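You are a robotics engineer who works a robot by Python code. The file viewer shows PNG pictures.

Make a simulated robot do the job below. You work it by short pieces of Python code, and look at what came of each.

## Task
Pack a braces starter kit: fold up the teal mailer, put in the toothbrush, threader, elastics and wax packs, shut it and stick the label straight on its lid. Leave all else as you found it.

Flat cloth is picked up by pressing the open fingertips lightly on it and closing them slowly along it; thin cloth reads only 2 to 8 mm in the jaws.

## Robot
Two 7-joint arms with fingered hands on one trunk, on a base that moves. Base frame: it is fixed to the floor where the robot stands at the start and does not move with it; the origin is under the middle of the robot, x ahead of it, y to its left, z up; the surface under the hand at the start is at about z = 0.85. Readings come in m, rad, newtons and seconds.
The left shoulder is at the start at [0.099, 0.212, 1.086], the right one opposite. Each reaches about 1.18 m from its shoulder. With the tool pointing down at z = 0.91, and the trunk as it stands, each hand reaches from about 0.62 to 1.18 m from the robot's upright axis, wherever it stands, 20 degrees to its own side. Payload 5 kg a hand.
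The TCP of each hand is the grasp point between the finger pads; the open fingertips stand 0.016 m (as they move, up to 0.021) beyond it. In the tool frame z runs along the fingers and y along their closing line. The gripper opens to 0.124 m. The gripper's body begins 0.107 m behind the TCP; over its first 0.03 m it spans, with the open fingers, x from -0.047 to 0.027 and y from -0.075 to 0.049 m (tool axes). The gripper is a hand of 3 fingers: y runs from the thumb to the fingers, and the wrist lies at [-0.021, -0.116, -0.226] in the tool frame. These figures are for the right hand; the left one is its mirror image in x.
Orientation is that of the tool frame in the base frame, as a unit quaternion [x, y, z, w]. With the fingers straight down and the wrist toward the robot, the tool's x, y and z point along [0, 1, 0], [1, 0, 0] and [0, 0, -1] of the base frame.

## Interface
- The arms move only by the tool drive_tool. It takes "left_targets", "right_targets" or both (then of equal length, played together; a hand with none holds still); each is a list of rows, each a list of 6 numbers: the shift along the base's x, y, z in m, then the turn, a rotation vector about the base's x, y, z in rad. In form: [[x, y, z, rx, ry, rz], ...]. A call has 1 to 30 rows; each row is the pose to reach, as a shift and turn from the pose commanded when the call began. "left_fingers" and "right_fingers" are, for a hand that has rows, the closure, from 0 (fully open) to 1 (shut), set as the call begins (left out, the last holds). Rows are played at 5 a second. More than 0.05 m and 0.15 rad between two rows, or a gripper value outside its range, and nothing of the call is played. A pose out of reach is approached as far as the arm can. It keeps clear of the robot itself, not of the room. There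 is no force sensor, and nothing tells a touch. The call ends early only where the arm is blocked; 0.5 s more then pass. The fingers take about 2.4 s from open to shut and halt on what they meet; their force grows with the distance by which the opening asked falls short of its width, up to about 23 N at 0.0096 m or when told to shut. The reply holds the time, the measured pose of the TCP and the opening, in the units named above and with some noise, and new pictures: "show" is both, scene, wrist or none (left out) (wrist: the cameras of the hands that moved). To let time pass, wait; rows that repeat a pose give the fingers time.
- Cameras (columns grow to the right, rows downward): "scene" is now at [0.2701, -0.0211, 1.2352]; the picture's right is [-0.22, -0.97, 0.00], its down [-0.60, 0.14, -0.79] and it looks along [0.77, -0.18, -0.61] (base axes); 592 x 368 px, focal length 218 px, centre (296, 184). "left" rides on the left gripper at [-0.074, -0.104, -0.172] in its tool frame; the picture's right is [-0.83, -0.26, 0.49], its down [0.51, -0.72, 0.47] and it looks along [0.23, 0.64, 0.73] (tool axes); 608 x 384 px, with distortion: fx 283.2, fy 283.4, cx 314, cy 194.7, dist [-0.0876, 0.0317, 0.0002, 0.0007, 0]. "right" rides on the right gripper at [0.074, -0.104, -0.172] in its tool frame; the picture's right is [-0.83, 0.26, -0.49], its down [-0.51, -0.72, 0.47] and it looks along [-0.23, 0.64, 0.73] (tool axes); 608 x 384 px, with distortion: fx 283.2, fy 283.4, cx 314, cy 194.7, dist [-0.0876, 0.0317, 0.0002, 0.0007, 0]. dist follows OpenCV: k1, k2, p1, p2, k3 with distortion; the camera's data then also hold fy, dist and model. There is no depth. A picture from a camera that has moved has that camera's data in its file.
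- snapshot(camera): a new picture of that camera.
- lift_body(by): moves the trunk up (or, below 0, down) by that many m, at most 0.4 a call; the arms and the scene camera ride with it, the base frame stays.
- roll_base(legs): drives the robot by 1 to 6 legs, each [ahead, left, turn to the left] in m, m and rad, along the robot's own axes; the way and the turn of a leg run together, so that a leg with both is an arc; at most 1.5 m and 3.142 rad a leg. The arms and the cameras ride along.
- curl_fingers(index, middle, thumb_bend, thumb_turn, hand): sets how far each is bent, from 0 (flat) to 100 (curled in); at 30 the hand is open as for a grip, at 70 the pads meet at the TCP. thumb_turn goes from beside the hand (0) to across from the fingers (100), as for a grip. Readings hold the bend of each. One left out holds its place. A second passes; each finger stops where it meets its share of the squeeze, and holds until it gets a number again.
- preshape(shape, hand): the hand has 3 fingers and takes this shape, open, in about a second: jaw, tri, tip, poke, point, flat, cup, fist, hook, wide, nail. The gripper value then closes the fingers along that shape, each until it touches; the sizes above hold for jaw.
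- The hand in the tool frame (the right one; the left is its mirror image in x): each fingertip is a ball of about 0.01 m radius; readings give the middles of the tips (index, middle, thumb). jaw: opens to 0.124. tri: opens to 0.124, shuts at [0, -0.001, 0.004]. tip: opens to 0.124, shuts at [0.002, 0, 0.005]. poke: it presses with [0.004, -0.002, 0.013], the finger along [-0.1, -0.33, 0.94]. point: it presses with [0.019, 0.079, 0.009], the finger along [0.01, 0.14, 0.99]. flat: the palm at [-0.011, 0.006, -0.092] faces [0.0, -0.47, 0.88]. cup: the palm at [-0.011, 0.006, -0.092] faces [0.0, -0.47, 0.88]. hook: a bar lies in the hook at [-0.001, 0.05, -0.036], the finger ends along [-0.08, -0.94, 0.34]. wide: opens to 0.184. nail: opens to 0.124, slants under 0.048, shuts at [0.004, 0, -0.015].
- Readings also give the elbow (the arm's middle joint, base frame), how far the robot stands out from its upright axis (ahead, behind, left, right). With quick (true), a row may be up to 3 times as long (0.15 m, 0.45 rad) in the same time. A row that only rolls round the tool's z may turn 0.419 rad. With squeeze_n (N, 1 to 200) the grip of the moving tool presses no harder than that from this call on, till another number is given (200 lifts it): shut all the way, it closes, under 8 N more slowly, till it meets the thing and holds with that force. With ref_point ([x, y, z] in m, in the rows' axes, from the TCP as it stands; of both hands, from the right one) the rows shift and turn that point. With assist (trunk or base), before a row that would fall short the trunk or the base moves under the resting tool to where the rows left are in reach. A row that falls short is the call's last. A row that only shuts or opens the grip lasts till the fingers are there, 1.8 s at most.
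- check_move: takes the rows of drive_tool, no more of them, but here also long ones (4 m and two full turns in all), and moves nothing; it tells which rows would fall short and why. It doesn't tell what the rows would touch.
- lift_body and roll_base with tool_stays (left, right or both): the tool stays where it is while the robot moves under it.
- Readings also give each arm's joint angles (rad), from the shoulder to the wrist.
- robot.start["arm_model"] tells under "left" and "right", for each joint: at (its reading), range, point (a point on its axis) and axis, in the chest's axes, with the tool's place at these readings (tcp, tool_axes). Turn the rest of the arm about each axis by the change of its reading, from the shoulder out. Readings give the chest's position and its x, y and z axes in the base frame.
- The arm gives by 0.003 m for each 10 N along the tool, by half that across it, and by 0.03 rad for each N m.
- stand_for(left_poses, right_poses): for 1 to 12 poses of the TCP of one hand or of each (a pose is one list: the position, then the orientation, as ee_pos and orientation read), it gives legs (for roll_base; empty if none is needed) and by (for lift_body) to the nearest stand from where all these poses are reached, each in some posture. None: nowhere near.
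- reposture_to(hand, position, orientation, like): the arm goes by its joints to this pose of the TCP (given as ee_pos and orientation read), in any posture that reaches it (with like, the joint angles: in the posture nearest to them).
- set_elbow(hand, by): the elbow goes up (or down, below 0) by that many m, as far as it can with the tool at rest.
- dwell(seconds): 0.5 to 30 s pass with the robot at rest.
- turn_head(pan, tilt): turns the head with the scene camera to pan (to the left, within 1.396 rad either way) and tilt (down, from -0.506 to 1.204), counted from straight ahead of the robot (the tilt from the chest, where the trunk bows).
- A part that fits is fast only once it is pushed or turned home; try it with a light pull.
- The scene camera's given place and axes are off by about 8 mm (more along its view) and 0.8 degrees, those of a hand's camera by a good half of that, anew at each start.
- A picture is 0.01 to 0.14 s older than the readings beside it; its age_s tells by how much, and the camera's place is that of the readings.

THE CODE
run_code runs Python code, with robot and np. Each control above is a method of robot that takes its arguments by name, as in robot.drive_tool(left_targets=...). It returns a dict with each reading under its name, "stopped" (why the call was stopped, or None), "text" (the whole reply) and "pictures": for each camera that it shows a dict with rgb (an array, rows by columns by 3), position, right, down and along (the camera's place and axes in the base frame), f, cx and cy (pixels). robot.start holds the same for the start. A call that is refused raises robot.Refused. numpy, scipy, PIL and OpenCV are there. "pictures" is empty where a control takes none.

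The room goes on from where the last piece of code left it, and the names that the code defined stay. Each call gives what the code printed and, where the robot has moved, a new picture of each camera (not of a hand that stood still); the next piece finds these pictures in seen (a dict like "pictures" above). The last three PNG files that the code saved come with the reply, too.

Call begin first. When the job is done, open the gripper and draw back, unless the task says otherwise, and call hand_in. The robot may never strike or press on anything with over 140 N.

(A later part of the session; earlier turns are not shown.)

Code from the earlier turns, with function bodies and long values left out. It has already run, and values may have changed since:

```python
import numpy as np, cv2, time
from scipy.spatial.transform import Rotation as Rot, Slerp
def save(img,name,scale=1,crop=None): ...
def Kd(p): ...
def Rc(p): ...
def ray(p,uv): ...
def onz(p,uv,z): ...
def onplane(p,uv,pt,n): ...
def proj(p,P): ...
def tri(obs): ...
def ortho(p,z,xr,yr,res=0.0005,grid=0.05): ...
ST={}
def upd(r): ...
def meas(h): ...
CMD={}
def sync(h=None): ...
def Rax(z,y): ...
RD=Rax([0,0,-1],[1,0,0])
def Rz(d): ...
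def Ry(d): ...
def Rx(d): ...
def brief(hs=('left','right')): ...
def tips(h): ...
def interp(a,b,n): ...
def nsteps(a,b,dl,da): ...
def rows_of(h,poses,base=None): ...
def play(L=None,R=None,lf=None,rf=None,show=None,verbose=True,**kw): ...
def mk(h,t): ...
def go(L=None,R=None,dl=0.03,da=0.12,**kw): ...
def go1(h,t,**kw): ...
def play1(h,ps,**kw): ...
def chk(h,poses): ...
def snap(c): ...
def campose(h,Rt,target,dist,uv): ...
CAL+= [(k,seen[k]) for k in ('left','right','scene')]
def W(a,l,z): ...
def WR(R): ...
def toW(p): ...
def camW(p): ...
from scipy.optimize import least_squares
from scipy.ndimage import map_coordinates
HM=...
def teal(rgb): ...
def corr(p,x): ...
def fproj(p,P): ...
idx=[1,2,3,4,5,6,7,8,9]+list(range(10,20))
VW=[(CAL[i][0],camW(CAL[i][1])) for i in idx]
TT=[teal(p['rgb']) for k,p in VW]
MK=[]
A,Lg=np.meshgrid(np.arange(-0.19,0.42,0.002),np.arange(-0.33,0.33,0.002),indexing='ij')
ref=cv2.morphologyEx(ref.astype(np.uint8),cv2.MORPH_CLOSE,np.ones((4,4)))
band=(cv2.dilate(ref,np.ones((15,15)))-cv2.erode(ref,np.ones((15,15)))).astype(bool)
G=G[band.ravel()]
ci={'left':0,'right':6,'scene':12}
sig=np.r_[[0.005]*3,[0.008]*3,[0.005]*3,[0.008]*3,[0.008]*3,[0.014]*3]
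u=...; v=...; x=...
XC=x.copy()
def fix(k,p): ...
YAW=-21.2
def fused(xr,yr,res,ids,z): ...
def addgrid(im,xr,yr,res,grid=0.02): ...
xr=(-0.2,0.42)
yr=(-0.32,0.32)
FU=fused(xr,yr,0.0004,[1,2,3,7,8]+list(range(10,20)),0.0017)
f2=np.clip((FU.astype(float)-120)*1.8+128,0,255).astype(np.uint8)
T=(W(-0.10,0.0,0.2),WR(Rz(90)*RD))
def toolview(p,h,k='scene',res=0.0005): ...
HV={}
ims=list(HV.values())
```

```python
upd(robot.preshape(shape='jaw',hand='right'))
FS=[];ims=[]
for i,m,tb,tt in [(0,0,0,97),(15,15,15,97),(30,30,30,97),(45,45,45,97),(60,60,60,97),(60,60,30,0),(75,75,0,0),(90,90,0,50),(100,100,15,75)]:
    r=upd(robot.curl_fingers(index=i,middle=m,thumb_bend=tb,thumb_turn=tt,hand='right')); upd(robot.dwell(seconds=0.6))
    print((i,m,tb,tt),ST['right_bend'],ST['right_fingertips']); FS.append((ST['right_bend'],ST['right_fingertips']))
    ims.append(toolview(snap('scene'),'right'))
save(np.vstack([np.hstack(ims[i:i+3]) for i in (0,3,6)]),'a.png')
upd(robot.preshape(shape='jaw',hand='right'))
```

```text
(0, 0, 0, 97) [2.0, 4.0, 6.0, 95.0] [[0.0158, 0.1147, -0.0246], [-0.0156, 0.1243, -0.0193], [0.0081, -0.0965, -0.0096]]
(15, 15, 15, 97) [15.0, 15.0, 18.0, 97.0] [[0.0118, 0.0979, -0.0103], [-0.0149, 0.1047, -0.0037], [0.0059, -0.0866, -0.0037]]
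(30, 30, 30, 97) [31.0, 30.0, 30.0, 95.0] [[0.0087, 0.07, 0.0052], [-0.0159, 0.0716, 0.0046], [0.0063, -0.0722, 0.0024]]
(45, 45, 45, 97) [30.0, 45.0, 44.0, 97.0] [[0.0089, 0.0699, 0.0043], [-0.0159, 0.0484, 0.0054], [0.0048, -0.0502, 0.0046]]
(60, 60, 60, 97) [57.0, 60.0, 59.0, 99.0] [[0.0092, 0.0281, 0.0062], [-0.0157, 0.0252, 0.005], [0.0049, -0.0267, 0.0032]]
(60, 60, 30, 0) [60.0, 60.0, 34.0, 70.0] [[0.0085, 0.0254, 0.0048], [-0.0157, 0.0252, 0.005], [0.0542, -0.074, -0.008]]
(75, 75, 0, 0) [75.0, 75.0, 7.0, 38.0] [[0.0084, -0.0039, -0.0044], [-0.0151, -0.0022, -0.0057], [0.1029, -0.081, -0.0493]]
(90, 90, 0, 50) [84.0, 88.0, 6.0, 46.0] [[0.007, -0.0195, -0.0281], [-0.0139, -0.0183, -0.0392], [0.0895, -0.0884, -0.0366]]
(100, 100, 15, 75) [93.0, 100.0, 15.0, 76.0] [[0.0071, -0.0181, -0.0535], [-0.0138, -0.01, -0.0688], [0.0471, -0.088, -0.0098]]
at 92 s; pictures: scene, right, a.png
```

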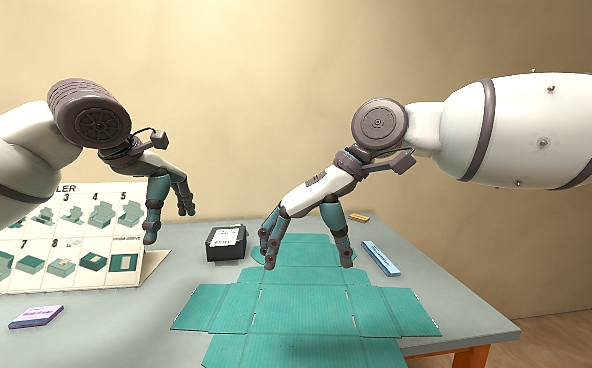

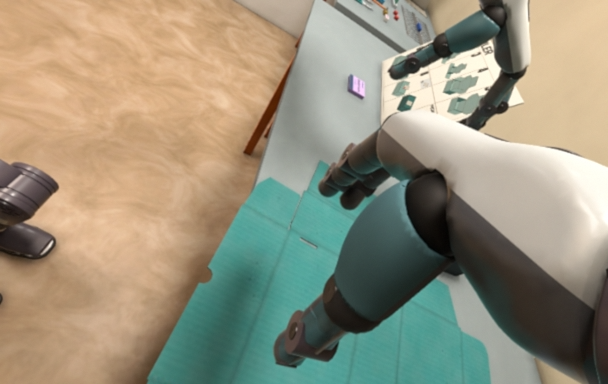

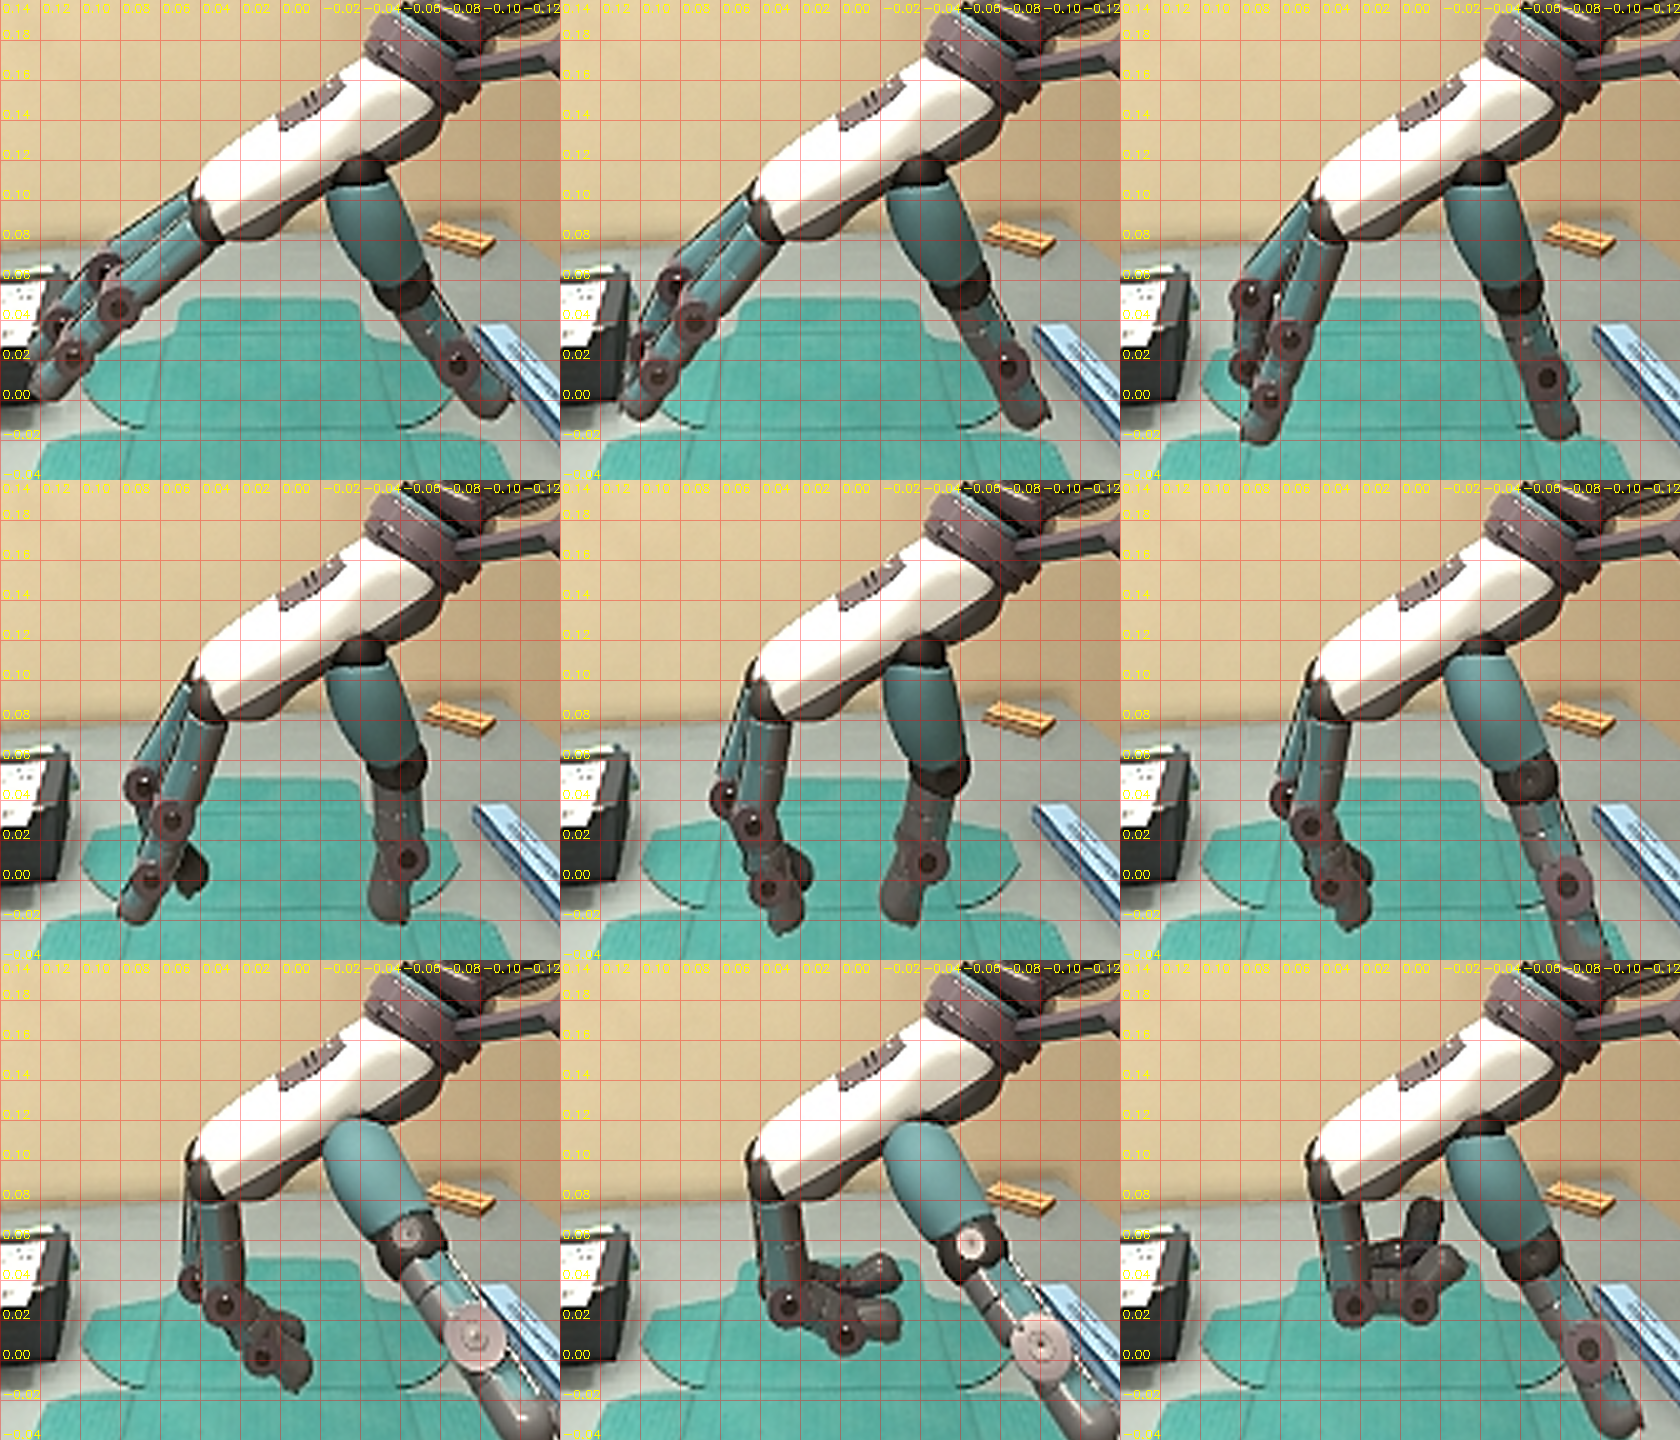

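```python
h3 = r'''
ZB=0.001   # mid-plane of the board over the table
def Tm(R=None,t=(0,0,0)):
    M=np.eye(4)
    if R is not None: M[:3,:3]=R.as_matrix()
    M[:3,3]=t; return M
def hinge(pt,ax,deg):
    R=Rot.from_rotvec(np.array(ax,float)*np.radians(deg)); pt=np.array([pt[0],pt[1],0.]); return Tm(R,pt-R.apply(pt))
PAN={}
def addp(n,par,pt,ax,poly): PAN[n]=(par,pt,ax,np.array([(a,l,0,1) for a,l in poly],float))
addp('base',None,(0,0),(0,0,1),[(-.076,-.1205),(.076,-.1205),(.076,.1205),(-.076,.1205)])
addp('F','base',(-.076,0),(0,1,0),[(-.076,-.1185),(-.158,-.1185),(-.158,-.01),(-.148,0),(-.158,.01),(-.158,.1185),(-.076,.1185)])
addp('B','base',(.076,0),(0,-1,0),[(.076,-.1185),(.159,-.1185),(.159,.1185),(.076,.1185)])
addp('lid','B',(.159,0),(0,-1,0),[(.159,-.110),(.310,-.110),(.310,.110),(.159,.110)])
addp('tuck','lid',(.310,0),(0,-1,0),[(.310,-.105),(.365,-.105),(.380,-.099),(.387,-.083),(.387,.083),(.380,.099),(.365,.105),(.310,.105)])
for s,n in((1,'L'),(-1,'R')):
    ax=(s,0,0)
    addp('eF'+n,'F',(0,s*.1185),ax,[(-.080,s*.1185),(-.080,s*.186),(-.084,s*.190),(-.142,s*.190),(-.155,s*.165),(-.156,s*.1185)])
    addp('eB'+n,'B',(0,s*.1185),ax,[(.080,s*.1185),(.080,s*.186),(.084,s*.190),(.142,s*.190),(.155,s*.165),(.156,s*.1185)])
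    addp('S'+n,'base',(0,s*.1205),ax,[(-.078,s*.1205),(-.078,s*.2045),(.078,s*.2045),(.078,s*.1205)])
    addp('sp'+n,'S'+n,(0,s*.2045),ax,[(-.074,s*.2045),(-.074,s*.2105),(.074,s*.2105),(.074,s*.2045)])
    addp('I'+n,'sp'+n,(0,s*.2105),ax,[(-.074,s*.2105),(-.071,s*.2925),(.071,s*.2925),(.074,s*.2105)])
    addp('d'+n,'lid',(0,s*.110),ax,[(.161,s*.110),(.165,s*.128),(.176,s*.146),(.197,s*.166),(.224,s*.184),(.277,s*.184),(.302,s*.110)])
ANG={k:0. for k in PAN}
def frames(ang=None,base=None):
    ang=dict(ANG,**(ang or {})); T={}
    for n,(par,pt,ax,poly) in PAN.items():
        T[n]=(base if base is not None else Tm(None,(0,0,ZB))) if par is None else T[par]@hinge(pt,ax,ang[n])
    return T
def polys(ang=None,base=None):
    T=frames(ang,base); return {n:(PAN[n][3]@T[n].T)[:,:3] for n in PAN}
def ppt(n,a,l,off=0.,ang=None):
    return (frames(ang)[n]@np.array([a,l,off,1.]))[:3]
def CW(k,p): return fix(k,camW(p))
def drawpl(im,q,P,col,sc,closed=True,th=1):
    P=np.array(P); pts=[]
    m=len(P)
    for i in range(m if closed else m-1):
        pts+=list(np.linspace(P[i],P[(i+1)%m],6))
    uv=proj(q,np.array(pts)); uv=(uv+0.5)*sc-0.5
    for a,b in zip(uv[:-1],uv[1:]):
        if min(a.min(),b.min())>-3000: cv2.line(im,tuple((a*16).astype(int)),tuple((b*16).astype(int)),col,th,cv2.LINE_AA,4)
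def over(k,p,ang=None,sc=2.5,crop=None,only=None,base=None,pts=None,gain=1.0):
    q=CW(k,p); im=cv2.resize(p['rgb'],None,fx=sc,fy=sc,interpolation=cv2.INTER_CUBIC)
    if gain!=1: im=np.clip(im*float(gain),0,255).astype(np.uint8)
    for n,P in polys(ang,base).items():
        if only is None or n in only: drawpl(im,q,P,(255,40,40),sc)
    if pts is not None:
        for uv in proj(q,np.array(pts)): cv2.circle(im,tuple(((uv+.5)*sc).astype(int)),4,(255,255,0),1)
    if crop: im=im[int(crop[1]*sc):int(crop[3]*sc),int(crop[0]*sc):int(crop[2]*sc)]
    return im
def tipsW(h): return np.array([toW(t) for t in tips(h)])
def poseW(h):
    p,R=meas(h); return toW(p),Rz(-YAW)*R
def cmdW(h):
    p,R=CMD[h]; return toW(p),Rz(-YAW)*R
def at(pt,R,off=(0,0,0)):
    # pose (base frame) with the tool point off at pt (W) and orientation R (W)
    return (W(*(np.array(pt,float)-R.apply(np.array(off,float)))),WR(R))
def dense(h,keys,dl=0.02,da=0.1,start=None):
    out=[];c=start or CMD[h]
    for k in keys:
        out+=interp(c,k,nsteps(c,k,dl,da)); c=k
    return out
def dw(s=0.5): return upd(robot.dwell(seconds=s))
def st(hs=('left','right')):
    for h in hs:
        p,R=poseW(h);pc,Rc_=cmdW(h)
        print(h,'W',p,'err mm',((p-pc)*1000).round(1),'rot',np.degrees((R*Rc_.inv()).as_rotvec()).round(1),'gap',ST[h+'_finger_gap'],'bend',ST[h+'_bend'],'\n   tips',tipsW(h).round(4).tolist(),'\n   q',ST[h+'_joint angles'],'elb',toW(ST[h+'_elbow']).round(2))
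def curl(h,i=None,m=None,tb=None,tt=None,n=2):
    a={k:v for k,v in dict(index=i,middle=m,thumb_bend=tb,thumb_turn=tt).items() if v is not None}
    for _ in range(n): upd(robot.curl_fingers(hand=h,**a))
def shape(h,s): return upd(robot.preshape(shape=s,hand=h))
def ftip(h,i): return np.array(ST[h+'_fingertips'][i])
def ok(h,poses):
    t=chk(h,poses); return t.split('\n')[0] if t.startswith('every') else t
'''
open('h3.py','w').write(h3); exec(h3)
go(R=(W(-0.05,-0.25,0.2),WR(Rz(20)*RD)))
r=upd(robot.turn_head(pan=0.0,tilt=0.55)); dw(); st()
save(over('scene',snap('scene'),sc=4,crop=(150,100,450,300)),'a.png')
save(over('right',snap('right')),'b.png')
```

```text
left W [0.0009 0.2984 0.2216] err mm [ 0.9 -1.6  1.6] rot [ 0.1  0.1 -0.1] gap 0.1239 bend [30.0, 30.0, 30.0, 97.0] 
   tips [[0.0716, 0.2898, 0.2172], [0.073, 0.3146, 0.216], [-0.0715, 0.2987, 0.2194]] 
   q [2.047, 0.981, -0.887, 1.948, 1.196, -1.681, 0.761] elb [-0.37  0.6   0.21]
right W [-0.0499 -0.2526  0.1968] err mm [ 0.1 -2.6 -3.2] rot [0.2 0.2 0.2] gap 0.1171 bend [30.0, 30.0, 33.0, 97.0] 
   tips [[0.0131, -0.2201, 0.1927], [0.0221, -0.2428, 0.1927], [-0.1177, -0.2774, 0.1953]] 
   q [-0.113, 1.965, 1.045, 2.108, 1.59, -1.094, 0.628] elb [-0.45 -0.64  0.38]
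at 100 s; pictures: scene, right, a.png, b.png
```

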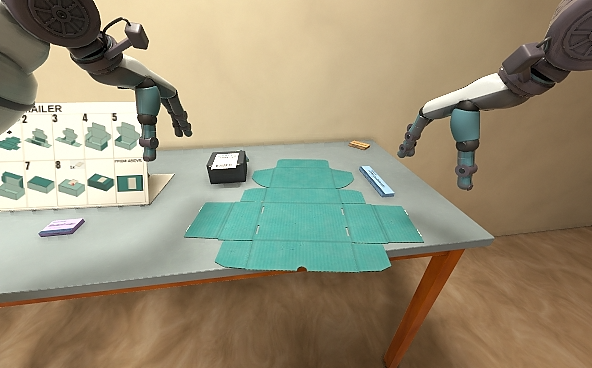

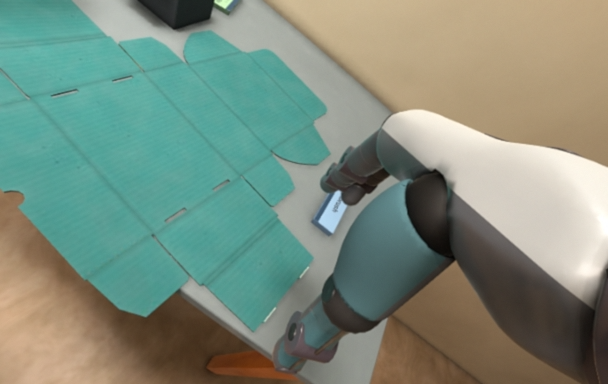

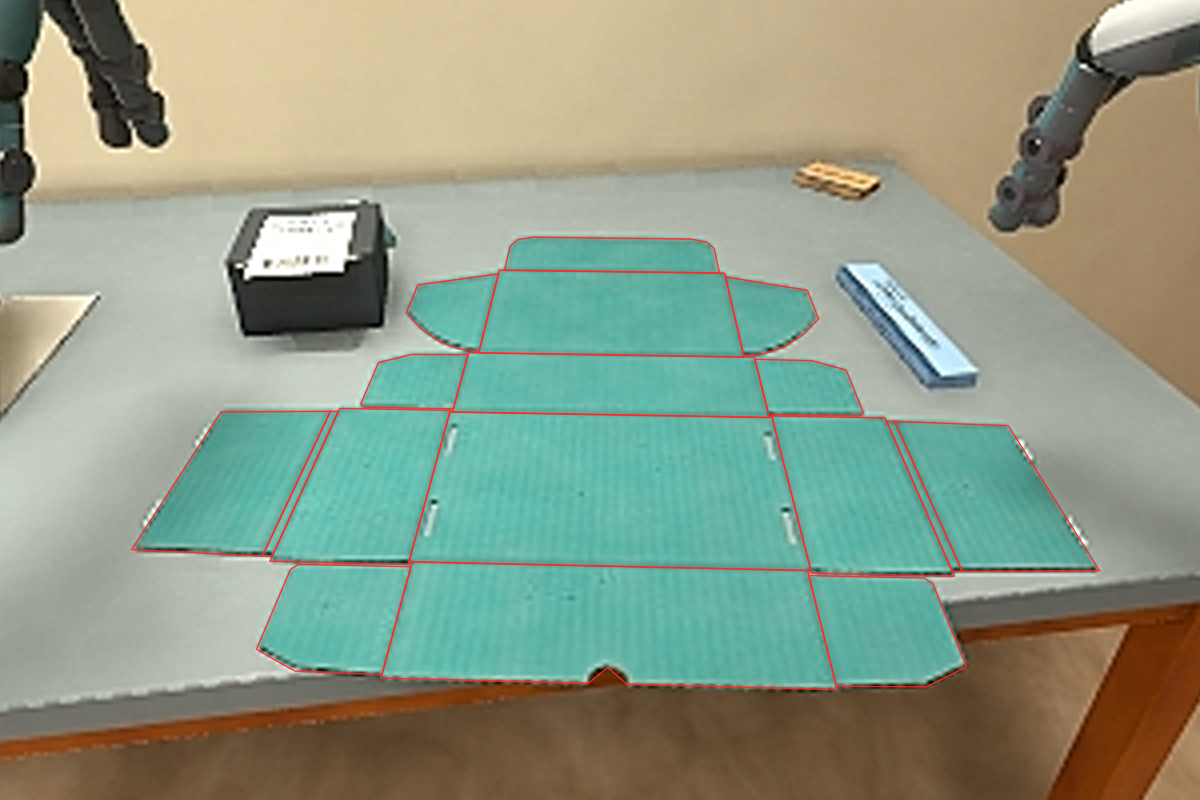

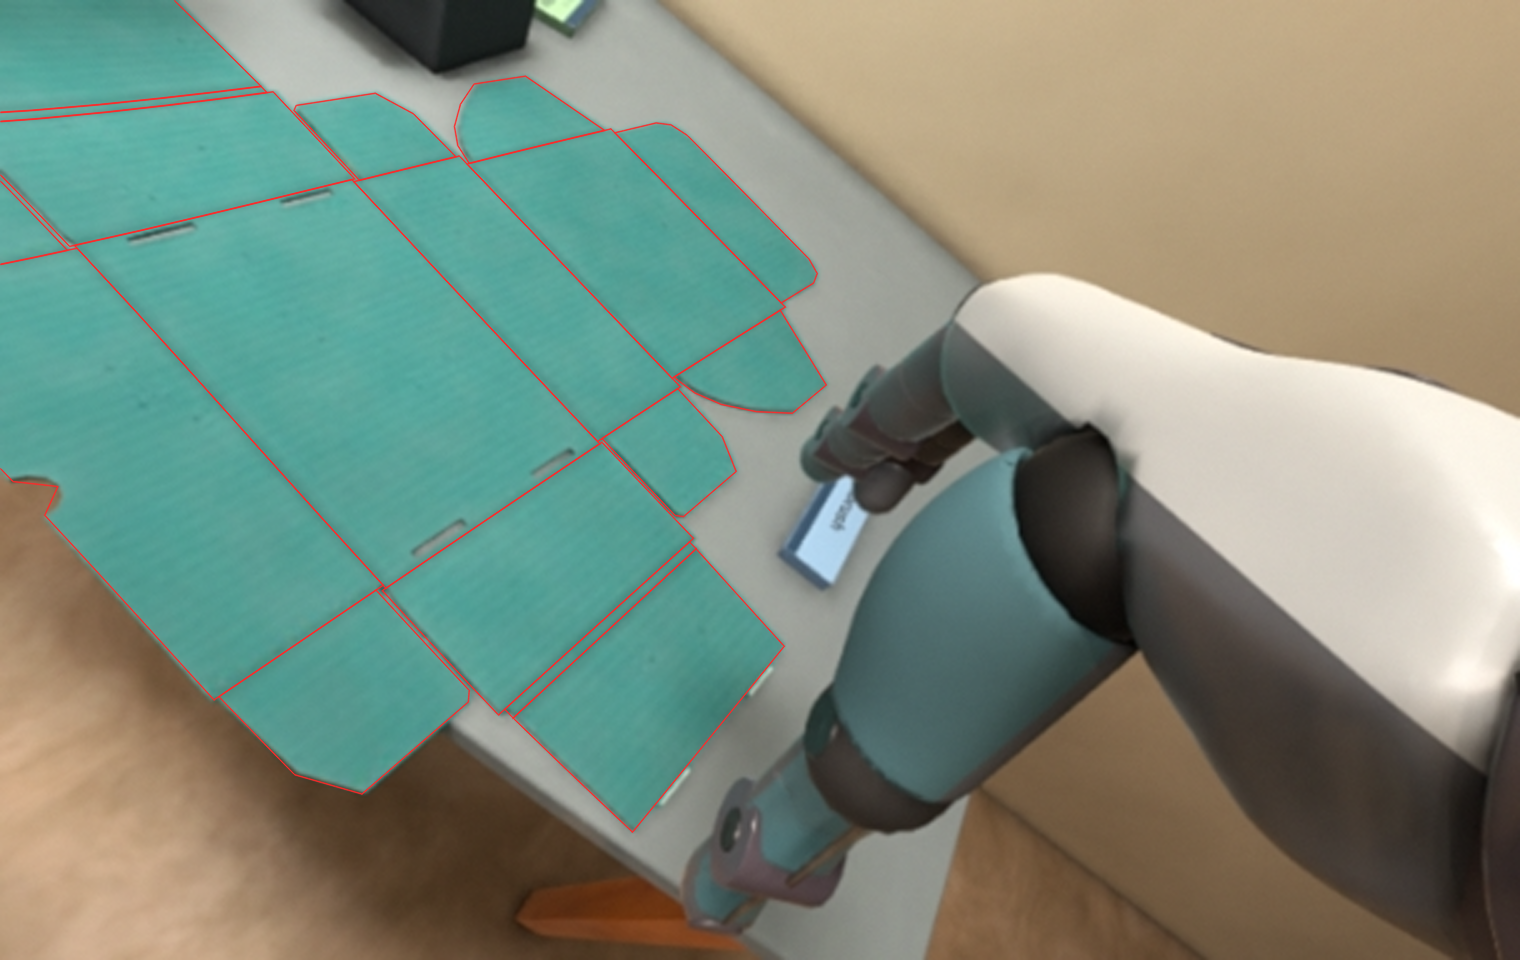

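```python
r=upd(robot.roll_base(legs=[[-0.10,0.0,-0.035]])); dw(1.0); sync()
print(ST['robot x, y, heading'], toW([*ST['robot x, y, heading'][:2],0.85]), np.radians(YAW))
shape('right','flat'); curl('right',i=0,m=0,n=1); print(ST['right_fingertips'])
shape('left','jaw'); play(L=[CMD['left']]*3,lf=0.45); dw(1); print(ST['left_fingertips'])
RL=Rz(-75)*RD
print(ok('left',[at((0.04,0.05,0.1),RL),at((0.04,0.05,0.018),RL)]))
for yaw,pit in((0,-15),(20,-15),(30,-15),(20,-25)):
    RR=Rz(yaw)*Ry(pit)*RD
    print(yaw,pit,ok('right',[at((-0.19,-0.07,0.1),RR,ftip('right',1)),at((-0.19,-0.07,-0.02),RR,ftip('right',1)),at((-0.15,-0.07,-0.015),RR,ftip('right',1)),at((-0.03,-0.07,0.06),RR,ftip('right',1))]))
save(over('scene',snap('scene'),sc=4,crop=(150,100,450,300)),'a.png')
```

```text
[-0.0625, 0.1874, -0.359] [-0.8297 -0.0089  0.    ] -0.3700098014227979
[[0.0168, 0.1201, -0.032], [-0.0146, 0.1306, -0.024], [0.0506, 0.0694, -0.0562]]
[[-0.0078, 0.044, 0.005], [0.015, 0.0437, 0.0049], [0.0004, -0.0454, 0.0034]]
every row is in reach
0 -15 right hand would fall short: row 1, 2, 3, 4 (row 1: joint 4 at its end (1 is at the shoulder); short by 0.134 m and 0.192 rad; another posture of the arm reaches the last pose; with assist the robot looks for a place from which the rows are in reach)
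right fingertips at the last pose, as now bent (base frame): [[0.659, -0.125, 0.915], [0.661, -0.159, 0.912], [0.621, -0.072, 0.928]]
20 -15 right hand would fall short: row 1, 2, 3, 4 (row 1: joint 4 at its end (1 is at the shoulder); short by 0.11 m and 0.105 rad; another posture of the arm reaches the last pose; with assist the robot looks for a place from which the rows are in reach)
right fingertips at the last pose, as now bent (base frame): [[0.648, -0.127, 0.915], [0.661, -0.159, 0.912], [0.594, -0.091, 0.928]]
30 -15 right hand would fall short: row 1, 2, 3 (row 1: joint 4 at its end (1 is at the shoulder); short by 0.085 m and 0.105 rad; another posture of the arm reaches the last pose; with assist the robot looks for a place from which the rows are in reach)
right fingertips at the last pose, as now bent (base frame): [[0.643, -0.13, 0.915], [0.661, -0.159, 0.912], [0.583, -0.104, 0.928]]
20 -25 right hand would fall short: row 1, 2, 3, 4 (row 1: joint 4 at its end (1 is at the shoulder); short by 0.133 m and 0.192 rad; another posture of the arm reaches the last pose; with assist the robot looks for a place from which the rows are in reach)
right fingertips at the last pose, as now bent (base frame): [[0.647, -0.127, 0.912], [0.661, -0.159, 0.912], [0.592, -0.091, 0.916]]
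at 112 s; pictures: scene, right, left, a.png
```

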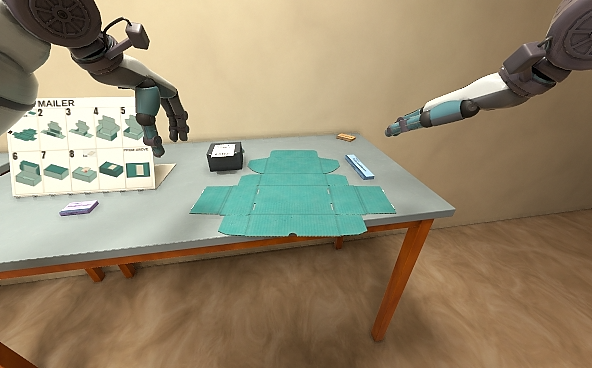

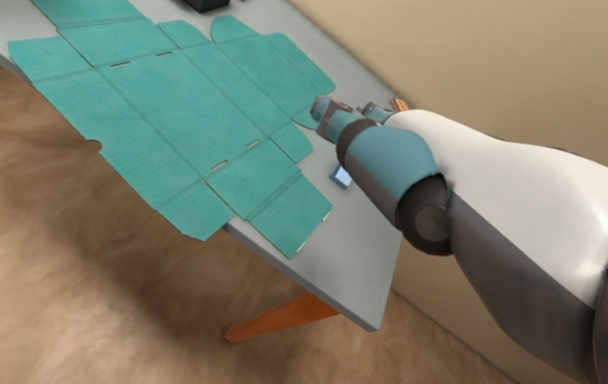

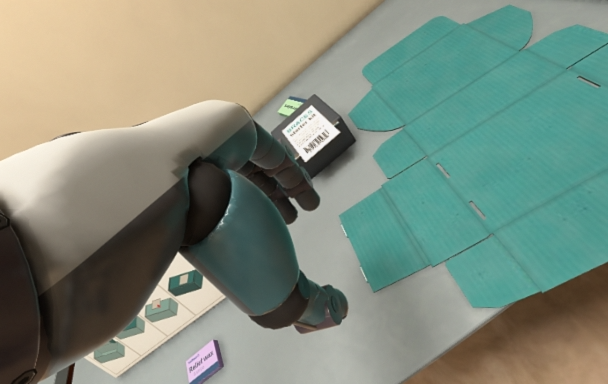

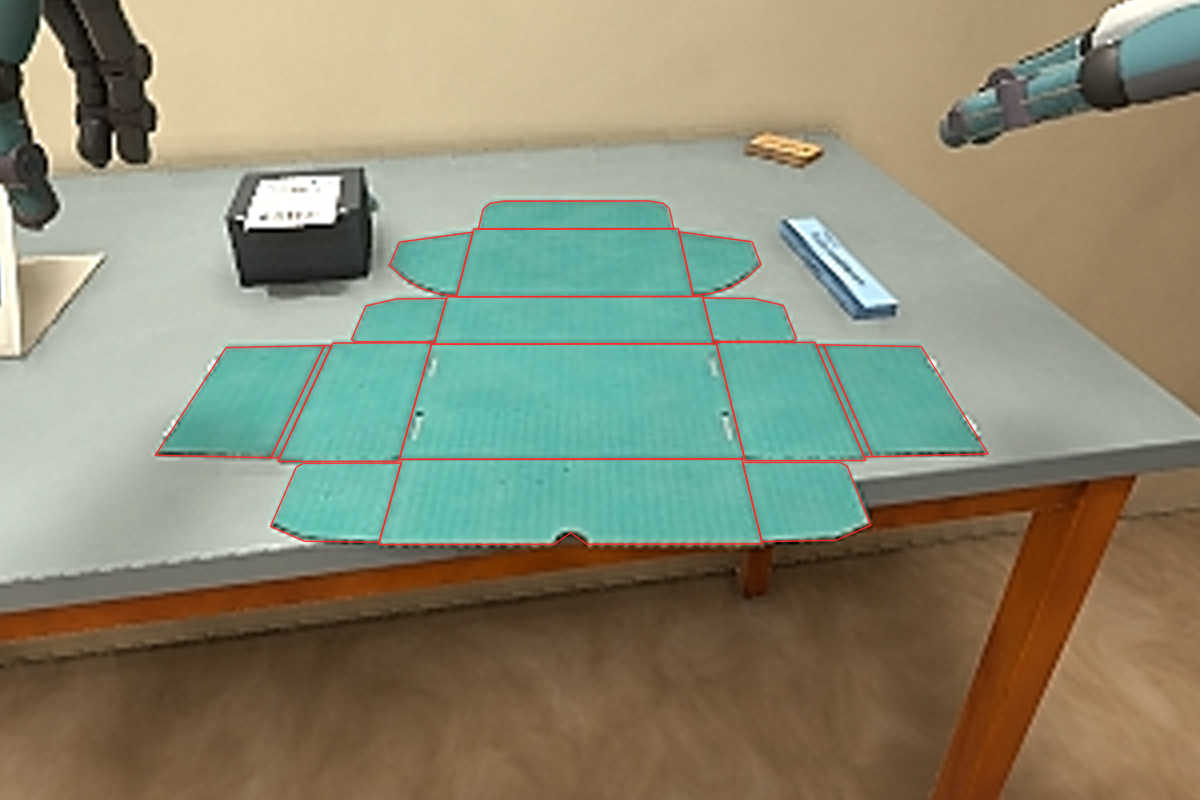

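```python
h4 = r'''
AM=robot.start['arm_model']
def fkc(h,q):
    m=AM[h]; R=np.eye(3); t=np.zeros(3); pts=[];axs=[]
    for i in range(7):
        ax=np.array(m['axis'][i]);ax=ax/np.linalg.norm(ax);p=np.array(m['point'][i])
        pts.append(R@p+t); axs.append(R@ax)
        Ri=Rot.from_rotvec(ax*(q[i]-m['at'][i])).as_matrix()
        t=R@(p-Ri@p)+t; R=R@Ri
    return R@np.array(m['tcp'])+t,R@np.array(m['tool_axes']).T,np.array(pts),np.array(axs)
def chest(shift=(0,0,0)):
    return np.array(ST['chest position'])+Rz(YAW).apply(shift),Rot.from_matrix(np.array(ST['chest axes']).T).as_matrix()
def ik(h,pose,q0=None,shift=(0,0,0),it=120,mid=0.05):
    c,C=chest(shift); p=C.T@(pose[0]-c); R=C.T@pose[1].as_matrix()
    rg=np.array(AM[h]['range']); q=np.array(q0 if q0 is not None else ST[h+'_joint angles'],float)
    for _ in range(it):
        pp,RR,pts,axs=fkc(h,q)
        e=np.r_[p-pp,0.3*Rot.from_matrix(R@RR.T).as_rotvec()]
        J=np.vstack([np.cross(axs,pp-pts).T,0.3*axs.T])
        Ji=J.T@np.linalg.inv(J@J.T+1e-4*np.eye(6))
        g=np.clip(rg[:,0]+0.35-q,0,None)-np.clip(q-rg[:,1]+0.35,0,None)
        d=Ji@e+(np.eye(7)-Ji@J)@g*0.3
        d*=min(1,0.25/np.abs(d).max()); q=np.clip(q+d,rg[:,0]+0.02,rg[:,1]-0.02)
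        if np.abs(d).max()<2e-4: break
    return q,np.linalg.norm(e),np.minimum(q-rg[:,0],rg[:,1]-q).min(),np.array([toW(C@x+c) for x in pts])
'''
open('h4.py','w').write(h4); exec(h4)
c,C=chest()
for h in('left','right'):
    pp,RR,pts,axs=fkc(h,ST[h+'_joint angles']); print(C@pp+c,ST[h+'_ee_pos'],toW(C@pts[1]+c))
for q4 in (1.5,1.8,2.0,2.14,2.3,2.5):
    q=list(ST['right_joint angles']);q[3]=q4; pts=fkc('right',q)[2]; print(q4,np.linalg.norm(pts[5]-pts[1]))
RR=Rz(20)*Ry(-15)*RD
for sh in (0,-0.1,-0.2):
  for P in [(-0.19,-0.07,-0.02),(-0.03,-0.07,0.06)]:
    q,e,mg,pts=ik('right',at(P,RR,ftip('right',1)),shift=(sh,0,0)); print(sh,P,q,round(e,4),round(mg,2),pts[3],pts[5])
print(ST['trunk travel left (down, up)'])
```

```text
[0.7291 0.1827 1.0716] [0.7286, 0.1839, 1.0706] [-0.7334  0.2033  0.2364]
[ 0.466  -0.306   1.0483] [0.465, -0.3062, 1.0484] [-0.7303 -0.2201  0.2364]
1.5 0.7225315766826841
1.8 0.6287852596103485
2.0 0.5583548675560247
2.14 0.5057281695753716
2.3 0.4426206171269996
2.5 0.35993098039757865
0 (-0.19, -0.07, -0.02) [-0.7282  2.1868  0.8845  2.4933  0.1938 -1.2152  1.7385] 0.1048 0.02 [-0.4304 -0.5923  0.2768] [-0.3984 -0.1906  0.0928]
0 (-0.03, -0.07, 0.06) [-0.6012  2.2223  1.066   2.3197  0.5975 -0.9438  1.4781] 0.0 0.19 [-0.4246 -0.5792  0.3246] [-0.3003 -0.1756  0.1908]
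-0.1 (-0.19, -0.07, -0.02) [-0.734   2.2202  0.9768  2.4206  0.3168 -1.0324  1.6446] 0.0 0.09 [-0.5171 -0.5808  0.2806] [-0.4603 -0.1756  0.1108]
-0.1 (-0.03, -0.07, 0.06) [-0.7827  2.2668  1.2775  2.0663  0.7137 -0.8754  1.2402] 0.0 0.3 [-0.4971 -0.5627  0.2784] [-0.3003 -0.1756  0.1908]
-0.2 (-0.19, -0.07, -0.02) [-0.8128  2.2562  1.1151  2.1845  0.4442 -0.8917  1.4804] 0.0 0.31 [-0.6006 -0.5676  0.2622] [-0.4603 -0.1756  0.1108]
-0.2 (-0.03, -0.07, 0.06) [-0.8285  2.3726  1.3265  1.787   0.838  -0.765   1.0637] 0.0 0.19 [-0.5613 -0.5251  0.2685] [-0.3003 -0.1756  0.1908]
[-0.274, 0.289]
at 112 s; pictures: none, as the robot has not moved
```

```python
r=upd(robot.roll_base(legs=[[-0.06,0.0,0.0]])); dw(1.0)
def resync(hs=('left','right'),n=3):
    acc={h:[] for h in hs}
    for i in range(n):
        dw(0.5)
        for h in hs: acc[h].append(meas(h))
    for h in hs: CMD[h]=(np.mean([a[0] for a in acc[h]],0),Rot.concatenate([a[1] for a in acc[h]]).mean())
resync()
RL=Rz(-75)*RD
go(L=at((0.04,0.05,0.12),RL)); go(L=at((0.04,0.05,0.03),RL),dl=0.02); dw(); st(['left'])
for z in (0.022,0.020,0.018,0.016,0.014,0.012):
    go(L=at((0.04,0.05,z),RL)); dw()
    print(z,poseW('left')[0],tipsW('left')[:,2],ST['left_bend'])
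    if poseW('left')[0][2]-z>0.003: break
```

```text
left W [0.0416 0.0499 0.0294] err mm [ 1.6 -0.1 -0.6] rot [-0.4  0.   0. ] gap 0.0683 bend [48.0, 48.0, 48.0, 100.0] 
   tips [[0.0455, 0.0053, 0.0247], [0.0674, 0.0121, 0.0246], [0.0303, 0.0938, 0.0257]] 
   q [1.937, 0.391, -0.963, 1.087, 1.543, -1.395, -0.74] elb [-0.35  0.36  0.14]
0.022 [0.0398 0.0504 0.0199] [0.0152 0.0151 0.0162] [48.0, 48.0, 48.0, 100.0]
0.02 [0.0411 0.0502 0.0187] [0.014  0.0139 0.015 ] [48.0, 48.0, 48.0, 100.0]
0.018 [0.0409 0.0498 0.0186] [0.0139 0.0138 0.0149] [48.0, 48.0, 48.0, 100.0]
0.016 [0.0401 0.05   0.0186] [0.0139 0.0144 0.0149] [48.0, 48.0, 48.0, 100.0]
0.014 [0.0385 0.0504 0.019 ] [0.0143 0.0135 0.0156] [48.0, 48.0, 48.0, 100.0]
at 127 s; pictures: scene, right, left
```

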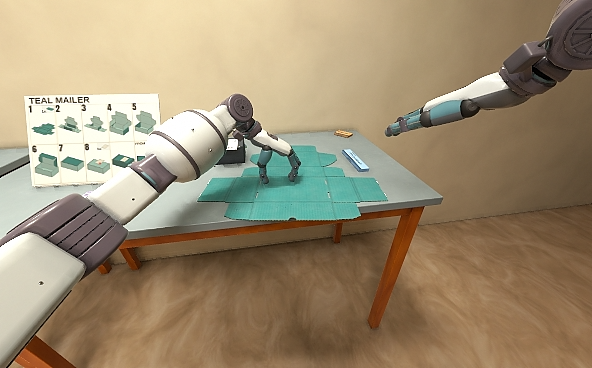

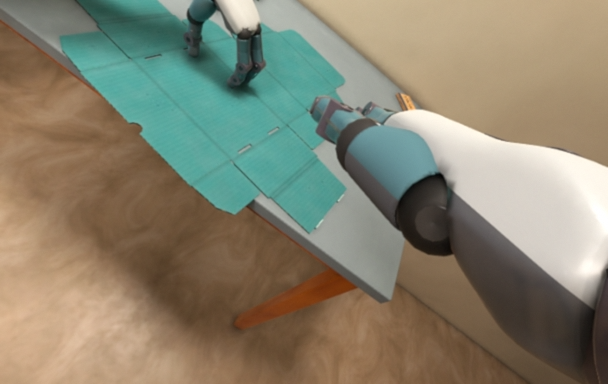

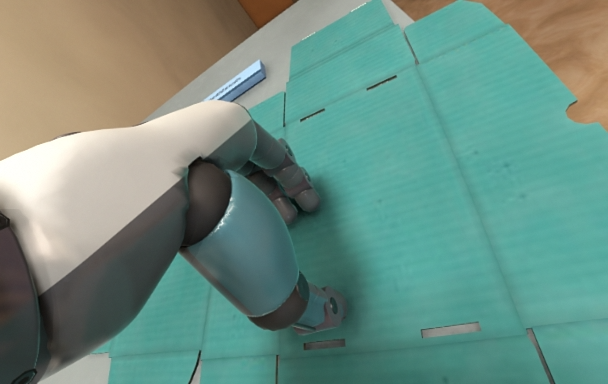

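```python
go(L=at((0.04,0.05,0.016),RL))
RR=Rz(45)*Ry(-15)*RD; mt=ftip('right',1)
keys=[at((-0.21,-0.14,0.12),RR,mt),at((-0.19,-0.11,-0.026),RR,mt),at((-0.143,-0.07,-0.026),RR,mt)]
def arcF(th,l=-0.07,r=0.066,off=-0.012): return ppt('F',-0.076-r,l,off,{'F':th})
arc=[at(arcF(t),RR,mt) for t in range(0,141,10)]
print(ok('right',keys+arc))
for k in keys+arc[::4]:
    q,e,mg,pts=ik('right',k); print(q,round(e,4),round(mg,2),pts[3],pts[5])
```

```text
every row is in reach
[-0.3118  1.7228  0.9473  2.3992  1.3965 -0.6171  0.2979] 0.0 0.11 [-0.6937 -0.6894  0.2781] [-0.4104 -0.3499  0.2508]
[-0.6466  1.884   0.8904  2.3243  0.7305 -0.4036  0.7711] 0.0 0.19 [-0.6151 -0.6669  0.2642] [-0.3904 -0.3199  0.1048]
[-0.7126  2.032   0.9755  2.2315  0.6907 -0.4176  0.8877] 0.0 0.28 [-0.5504 -0.6352  0.2699] [-0.3434 -0.2799  0.1049]
[-0.6752  2.0289  0.97    2.239   0.7485 -0.4239  0.8536] 0.0 0.27 [-0.5532 -0.636   0.2782] [-0.3424 -0.2799  0.1198]
[-0.5661  2.0293  0.9588  2.2428  0.9337 -0.4405  0.7433] 0.0 0.27 [-0.5591 -0.636   0.3033] [-0.3346 -0.2799  0.1651]
[-0.5163  2.073   0.9693  2.1638  1.1259 -0.4271  0.6061] 0.0 0.35 [-0.5465 -0.625   0.3223] [-0.2997 -0.2799  0.1947]
[-0.5319  2.1396  0.9744  2.0443  1.2584 -0.3836  0.4864] 0.0 0.43 [-0.521  -0.6068  0.3292] [-0.2538 -0.2799  0.195 ]
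at 127 s; pictures: scene
```

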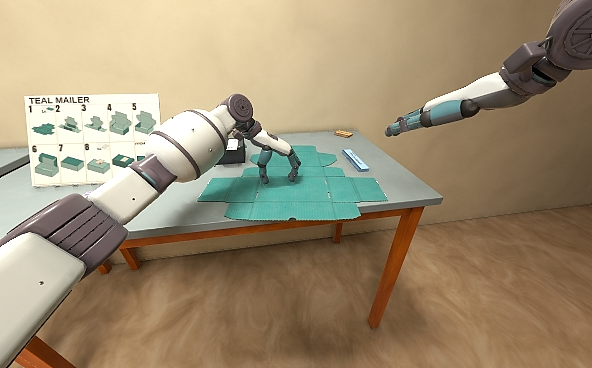

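```python
play(R=dense('right',keys,dl=0.025)); st(['right'])
p1=snap('right')
play(R=dense('right',arc[:6])); st()
ANG['F']=50
save(over('right',snap('right'),sc=2),'a.png'); save(over('left',snap('left'),sc=2),'b.png')
```

```text
right W [-0.2405 -0.1437 -0.0806] err mm [-2.3  0.8  2.4] rot [-0.   0.  -0.1] gap 0.0513 bend [0.0, 0.0, 70.0, 0.0] 
   tips [[-0.1765, -0.0573, -0.021], [-0.1452, -0.0693, -0.0237], [-0.239, -0.0707, -0.0084]] 
   q [-0.75, 2.023, 1.014, 2.234, 0.712, -0.433, 0.853] elb [-0.55 -0.64  0.27]
left W [0.0401 0.0503 0.0219] err mm [0.1 0.3 5.9] rot [ 0.1 -0.1  0. ] gap 0.0695 bend [48.0, 48.0, 47.0, 100.0] 
   tips [[0.0426, 0.0051, 0.0167], [0.0664, 0.0123, 0.0171], [0.0286, 0.0934, 0.0183]] 
   q [1.927, 0.387, -0.972, 1.082, 1.536, -1.388, -0.745] elb [-0.35  0.36  0.14]
right W [-0.2266 -0.1423 -0.014 ] err mm [-3.9  2.2 -0.9] rot [-0.2  0.3 -0. ] gap 0.0513 bend [0.0, 2.0, 70.0, 0.0] 
   tips [[-0.1625, -0.0556, 0.045], [-0.1338, -0.0689, 0.0359], [-0.2249, -0.0691, 0.058]] 
   q [-0.543, 2.046, 0.944, 2.232, 0.965, -0.438, 0.733] elb [-0.55 -0.63  0.31]
at 133 s; pictures: scene, right, left, a.png, b.png
```

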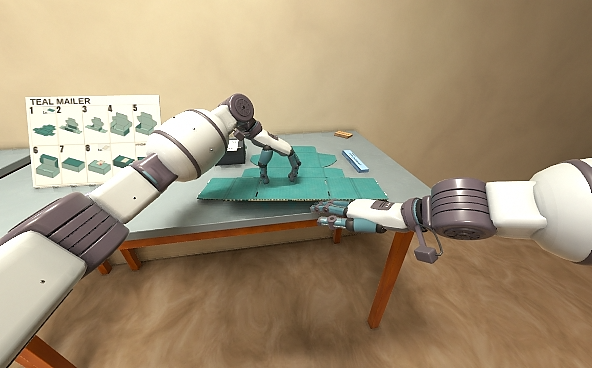

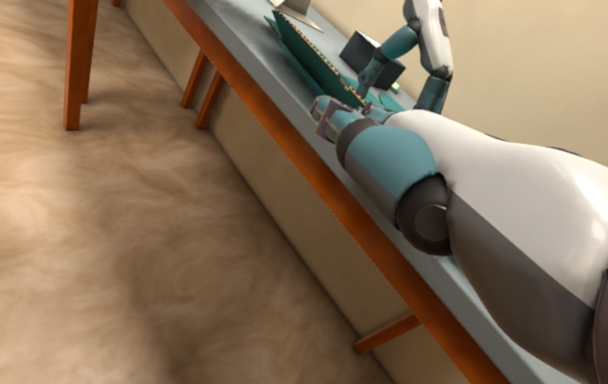

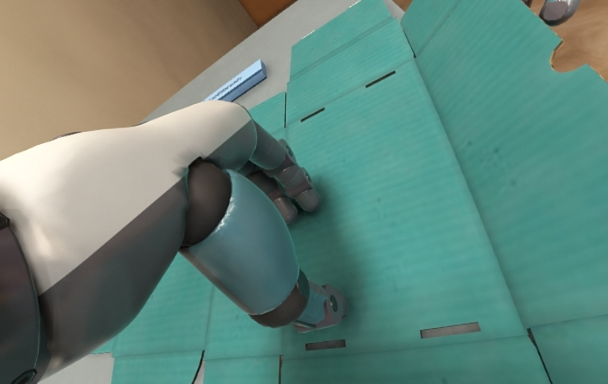

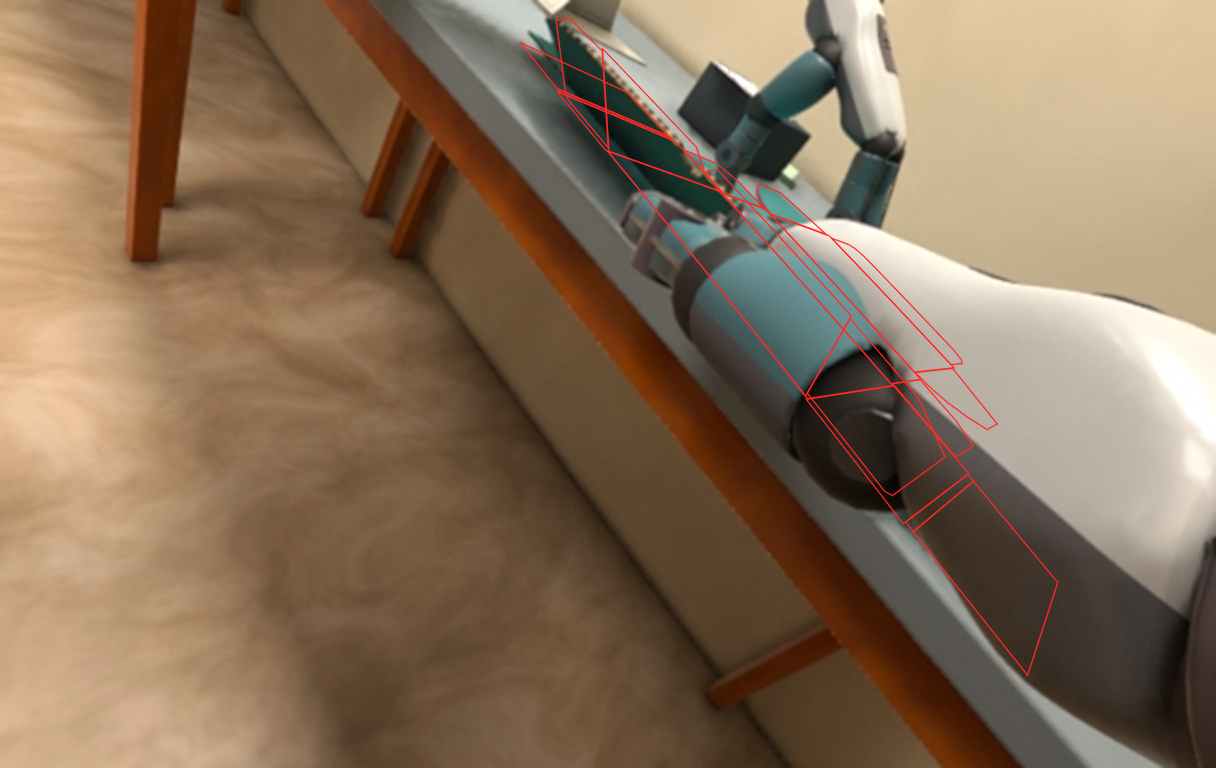

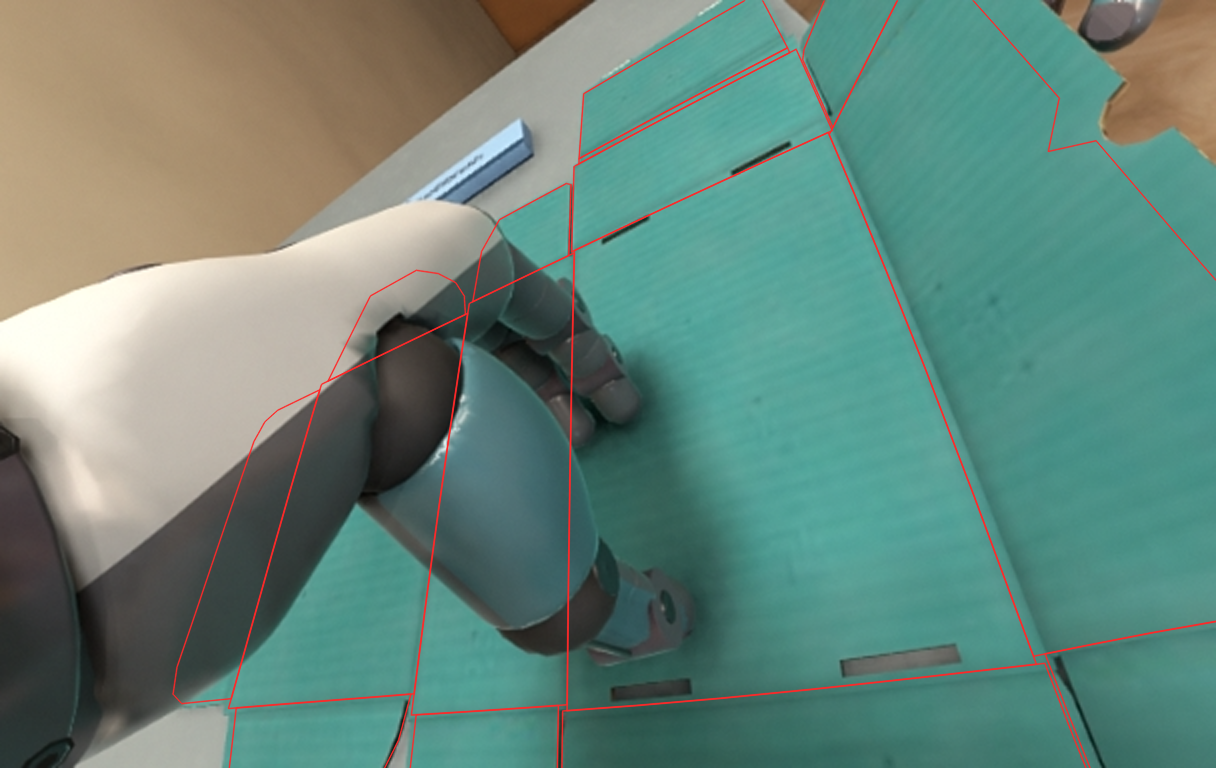

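```python
go(L=at((0.04,0.05,0.014),RL))
play(R=dense('right',arc[6:10])); dw(); st()
pa=snap('left')
play(R=[at(arcF(t,off=-0.012-0.0003*(90-t)),RR,mt) for t in range(80,19,-10)]); dw(); st()
pb=snap('left')
save(np.vstack([over('left',pa,{'F':90},sc=1.7),over('left',pb,{'F':50},sc=1.7)]),'a.png')
```

```text
left W [0.0395 0.0498 0.0191] err mm [-0.5 -0.2  5.1] rot [-0.3 -0.2 -0.1] gap 0.063 bend [49.0, 49.0, 51.0, 100.0] 
   tips [[0.0431, 0.0072, 0.0144], [0.0649, 0.0128, 0.0145], [0.0287, 0.0886, 0.0157]] 
   q [1.923, 0.389, -0.967, 1.086, 1.538, -1.382, -0.747] elb [-0.35  0.36  0.13]
right W [-0.1853 -0.1449  0.0096] err mm [-2.2 -0.4 -0.4] rot [-0.2 -0.2  0.5] gap 0.0513 bend [0.0, 0.0, 70.0, 0.0] 
   tips [[-0.1225, -0.0576, 0.0691], [-0.0868, -0.0702, 0.0702], [-0.1849, -0.0717, 0.0815]] 
   q [-0.469, 2.101, 0.909, 2.138, 1.159, -0.387, 0.583] elb [-0.54 -0.62  0.34]
left W [0.0397 0.0489 0.0195] err mm [-0.3 -1.1  5.5] rot [-0.3 -0.2 -0.1] gap 0.0637 bend [49.0, 48.0, 50.0, 100.0] 
   tips [[0.0432, 0.0063, 0.0148], [0.0653, 0.0109, 0.0143], [0.0297, 0.0883, 0.016]] 
   q [1.923, 0.389, -0.967, 1.086, 1.538, -1.382, -0.747] elb [-0.35  0.36  0.13]
right W [-0.2469 -0.1434 -0.0641] err mm [-2.5  1.1  0.3] rot [-0.1 -0.1  0.1] gap 0.0513 bend [0.0, 0.0, 70.0, 0.0] 
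   tips [[-0.1832, -0.0568, -0.0045], [-0.152, -0.0685, -0.0067], [-0.2458, -0.0704, 0.0081]] 
   q [-0.679, 2.014, 0.976, 2.264, 0.742, -0.44, 0.853] elb [-0.56 -0.64  0.28]
at 138 s; pictures: scene, right, left, a.png
```

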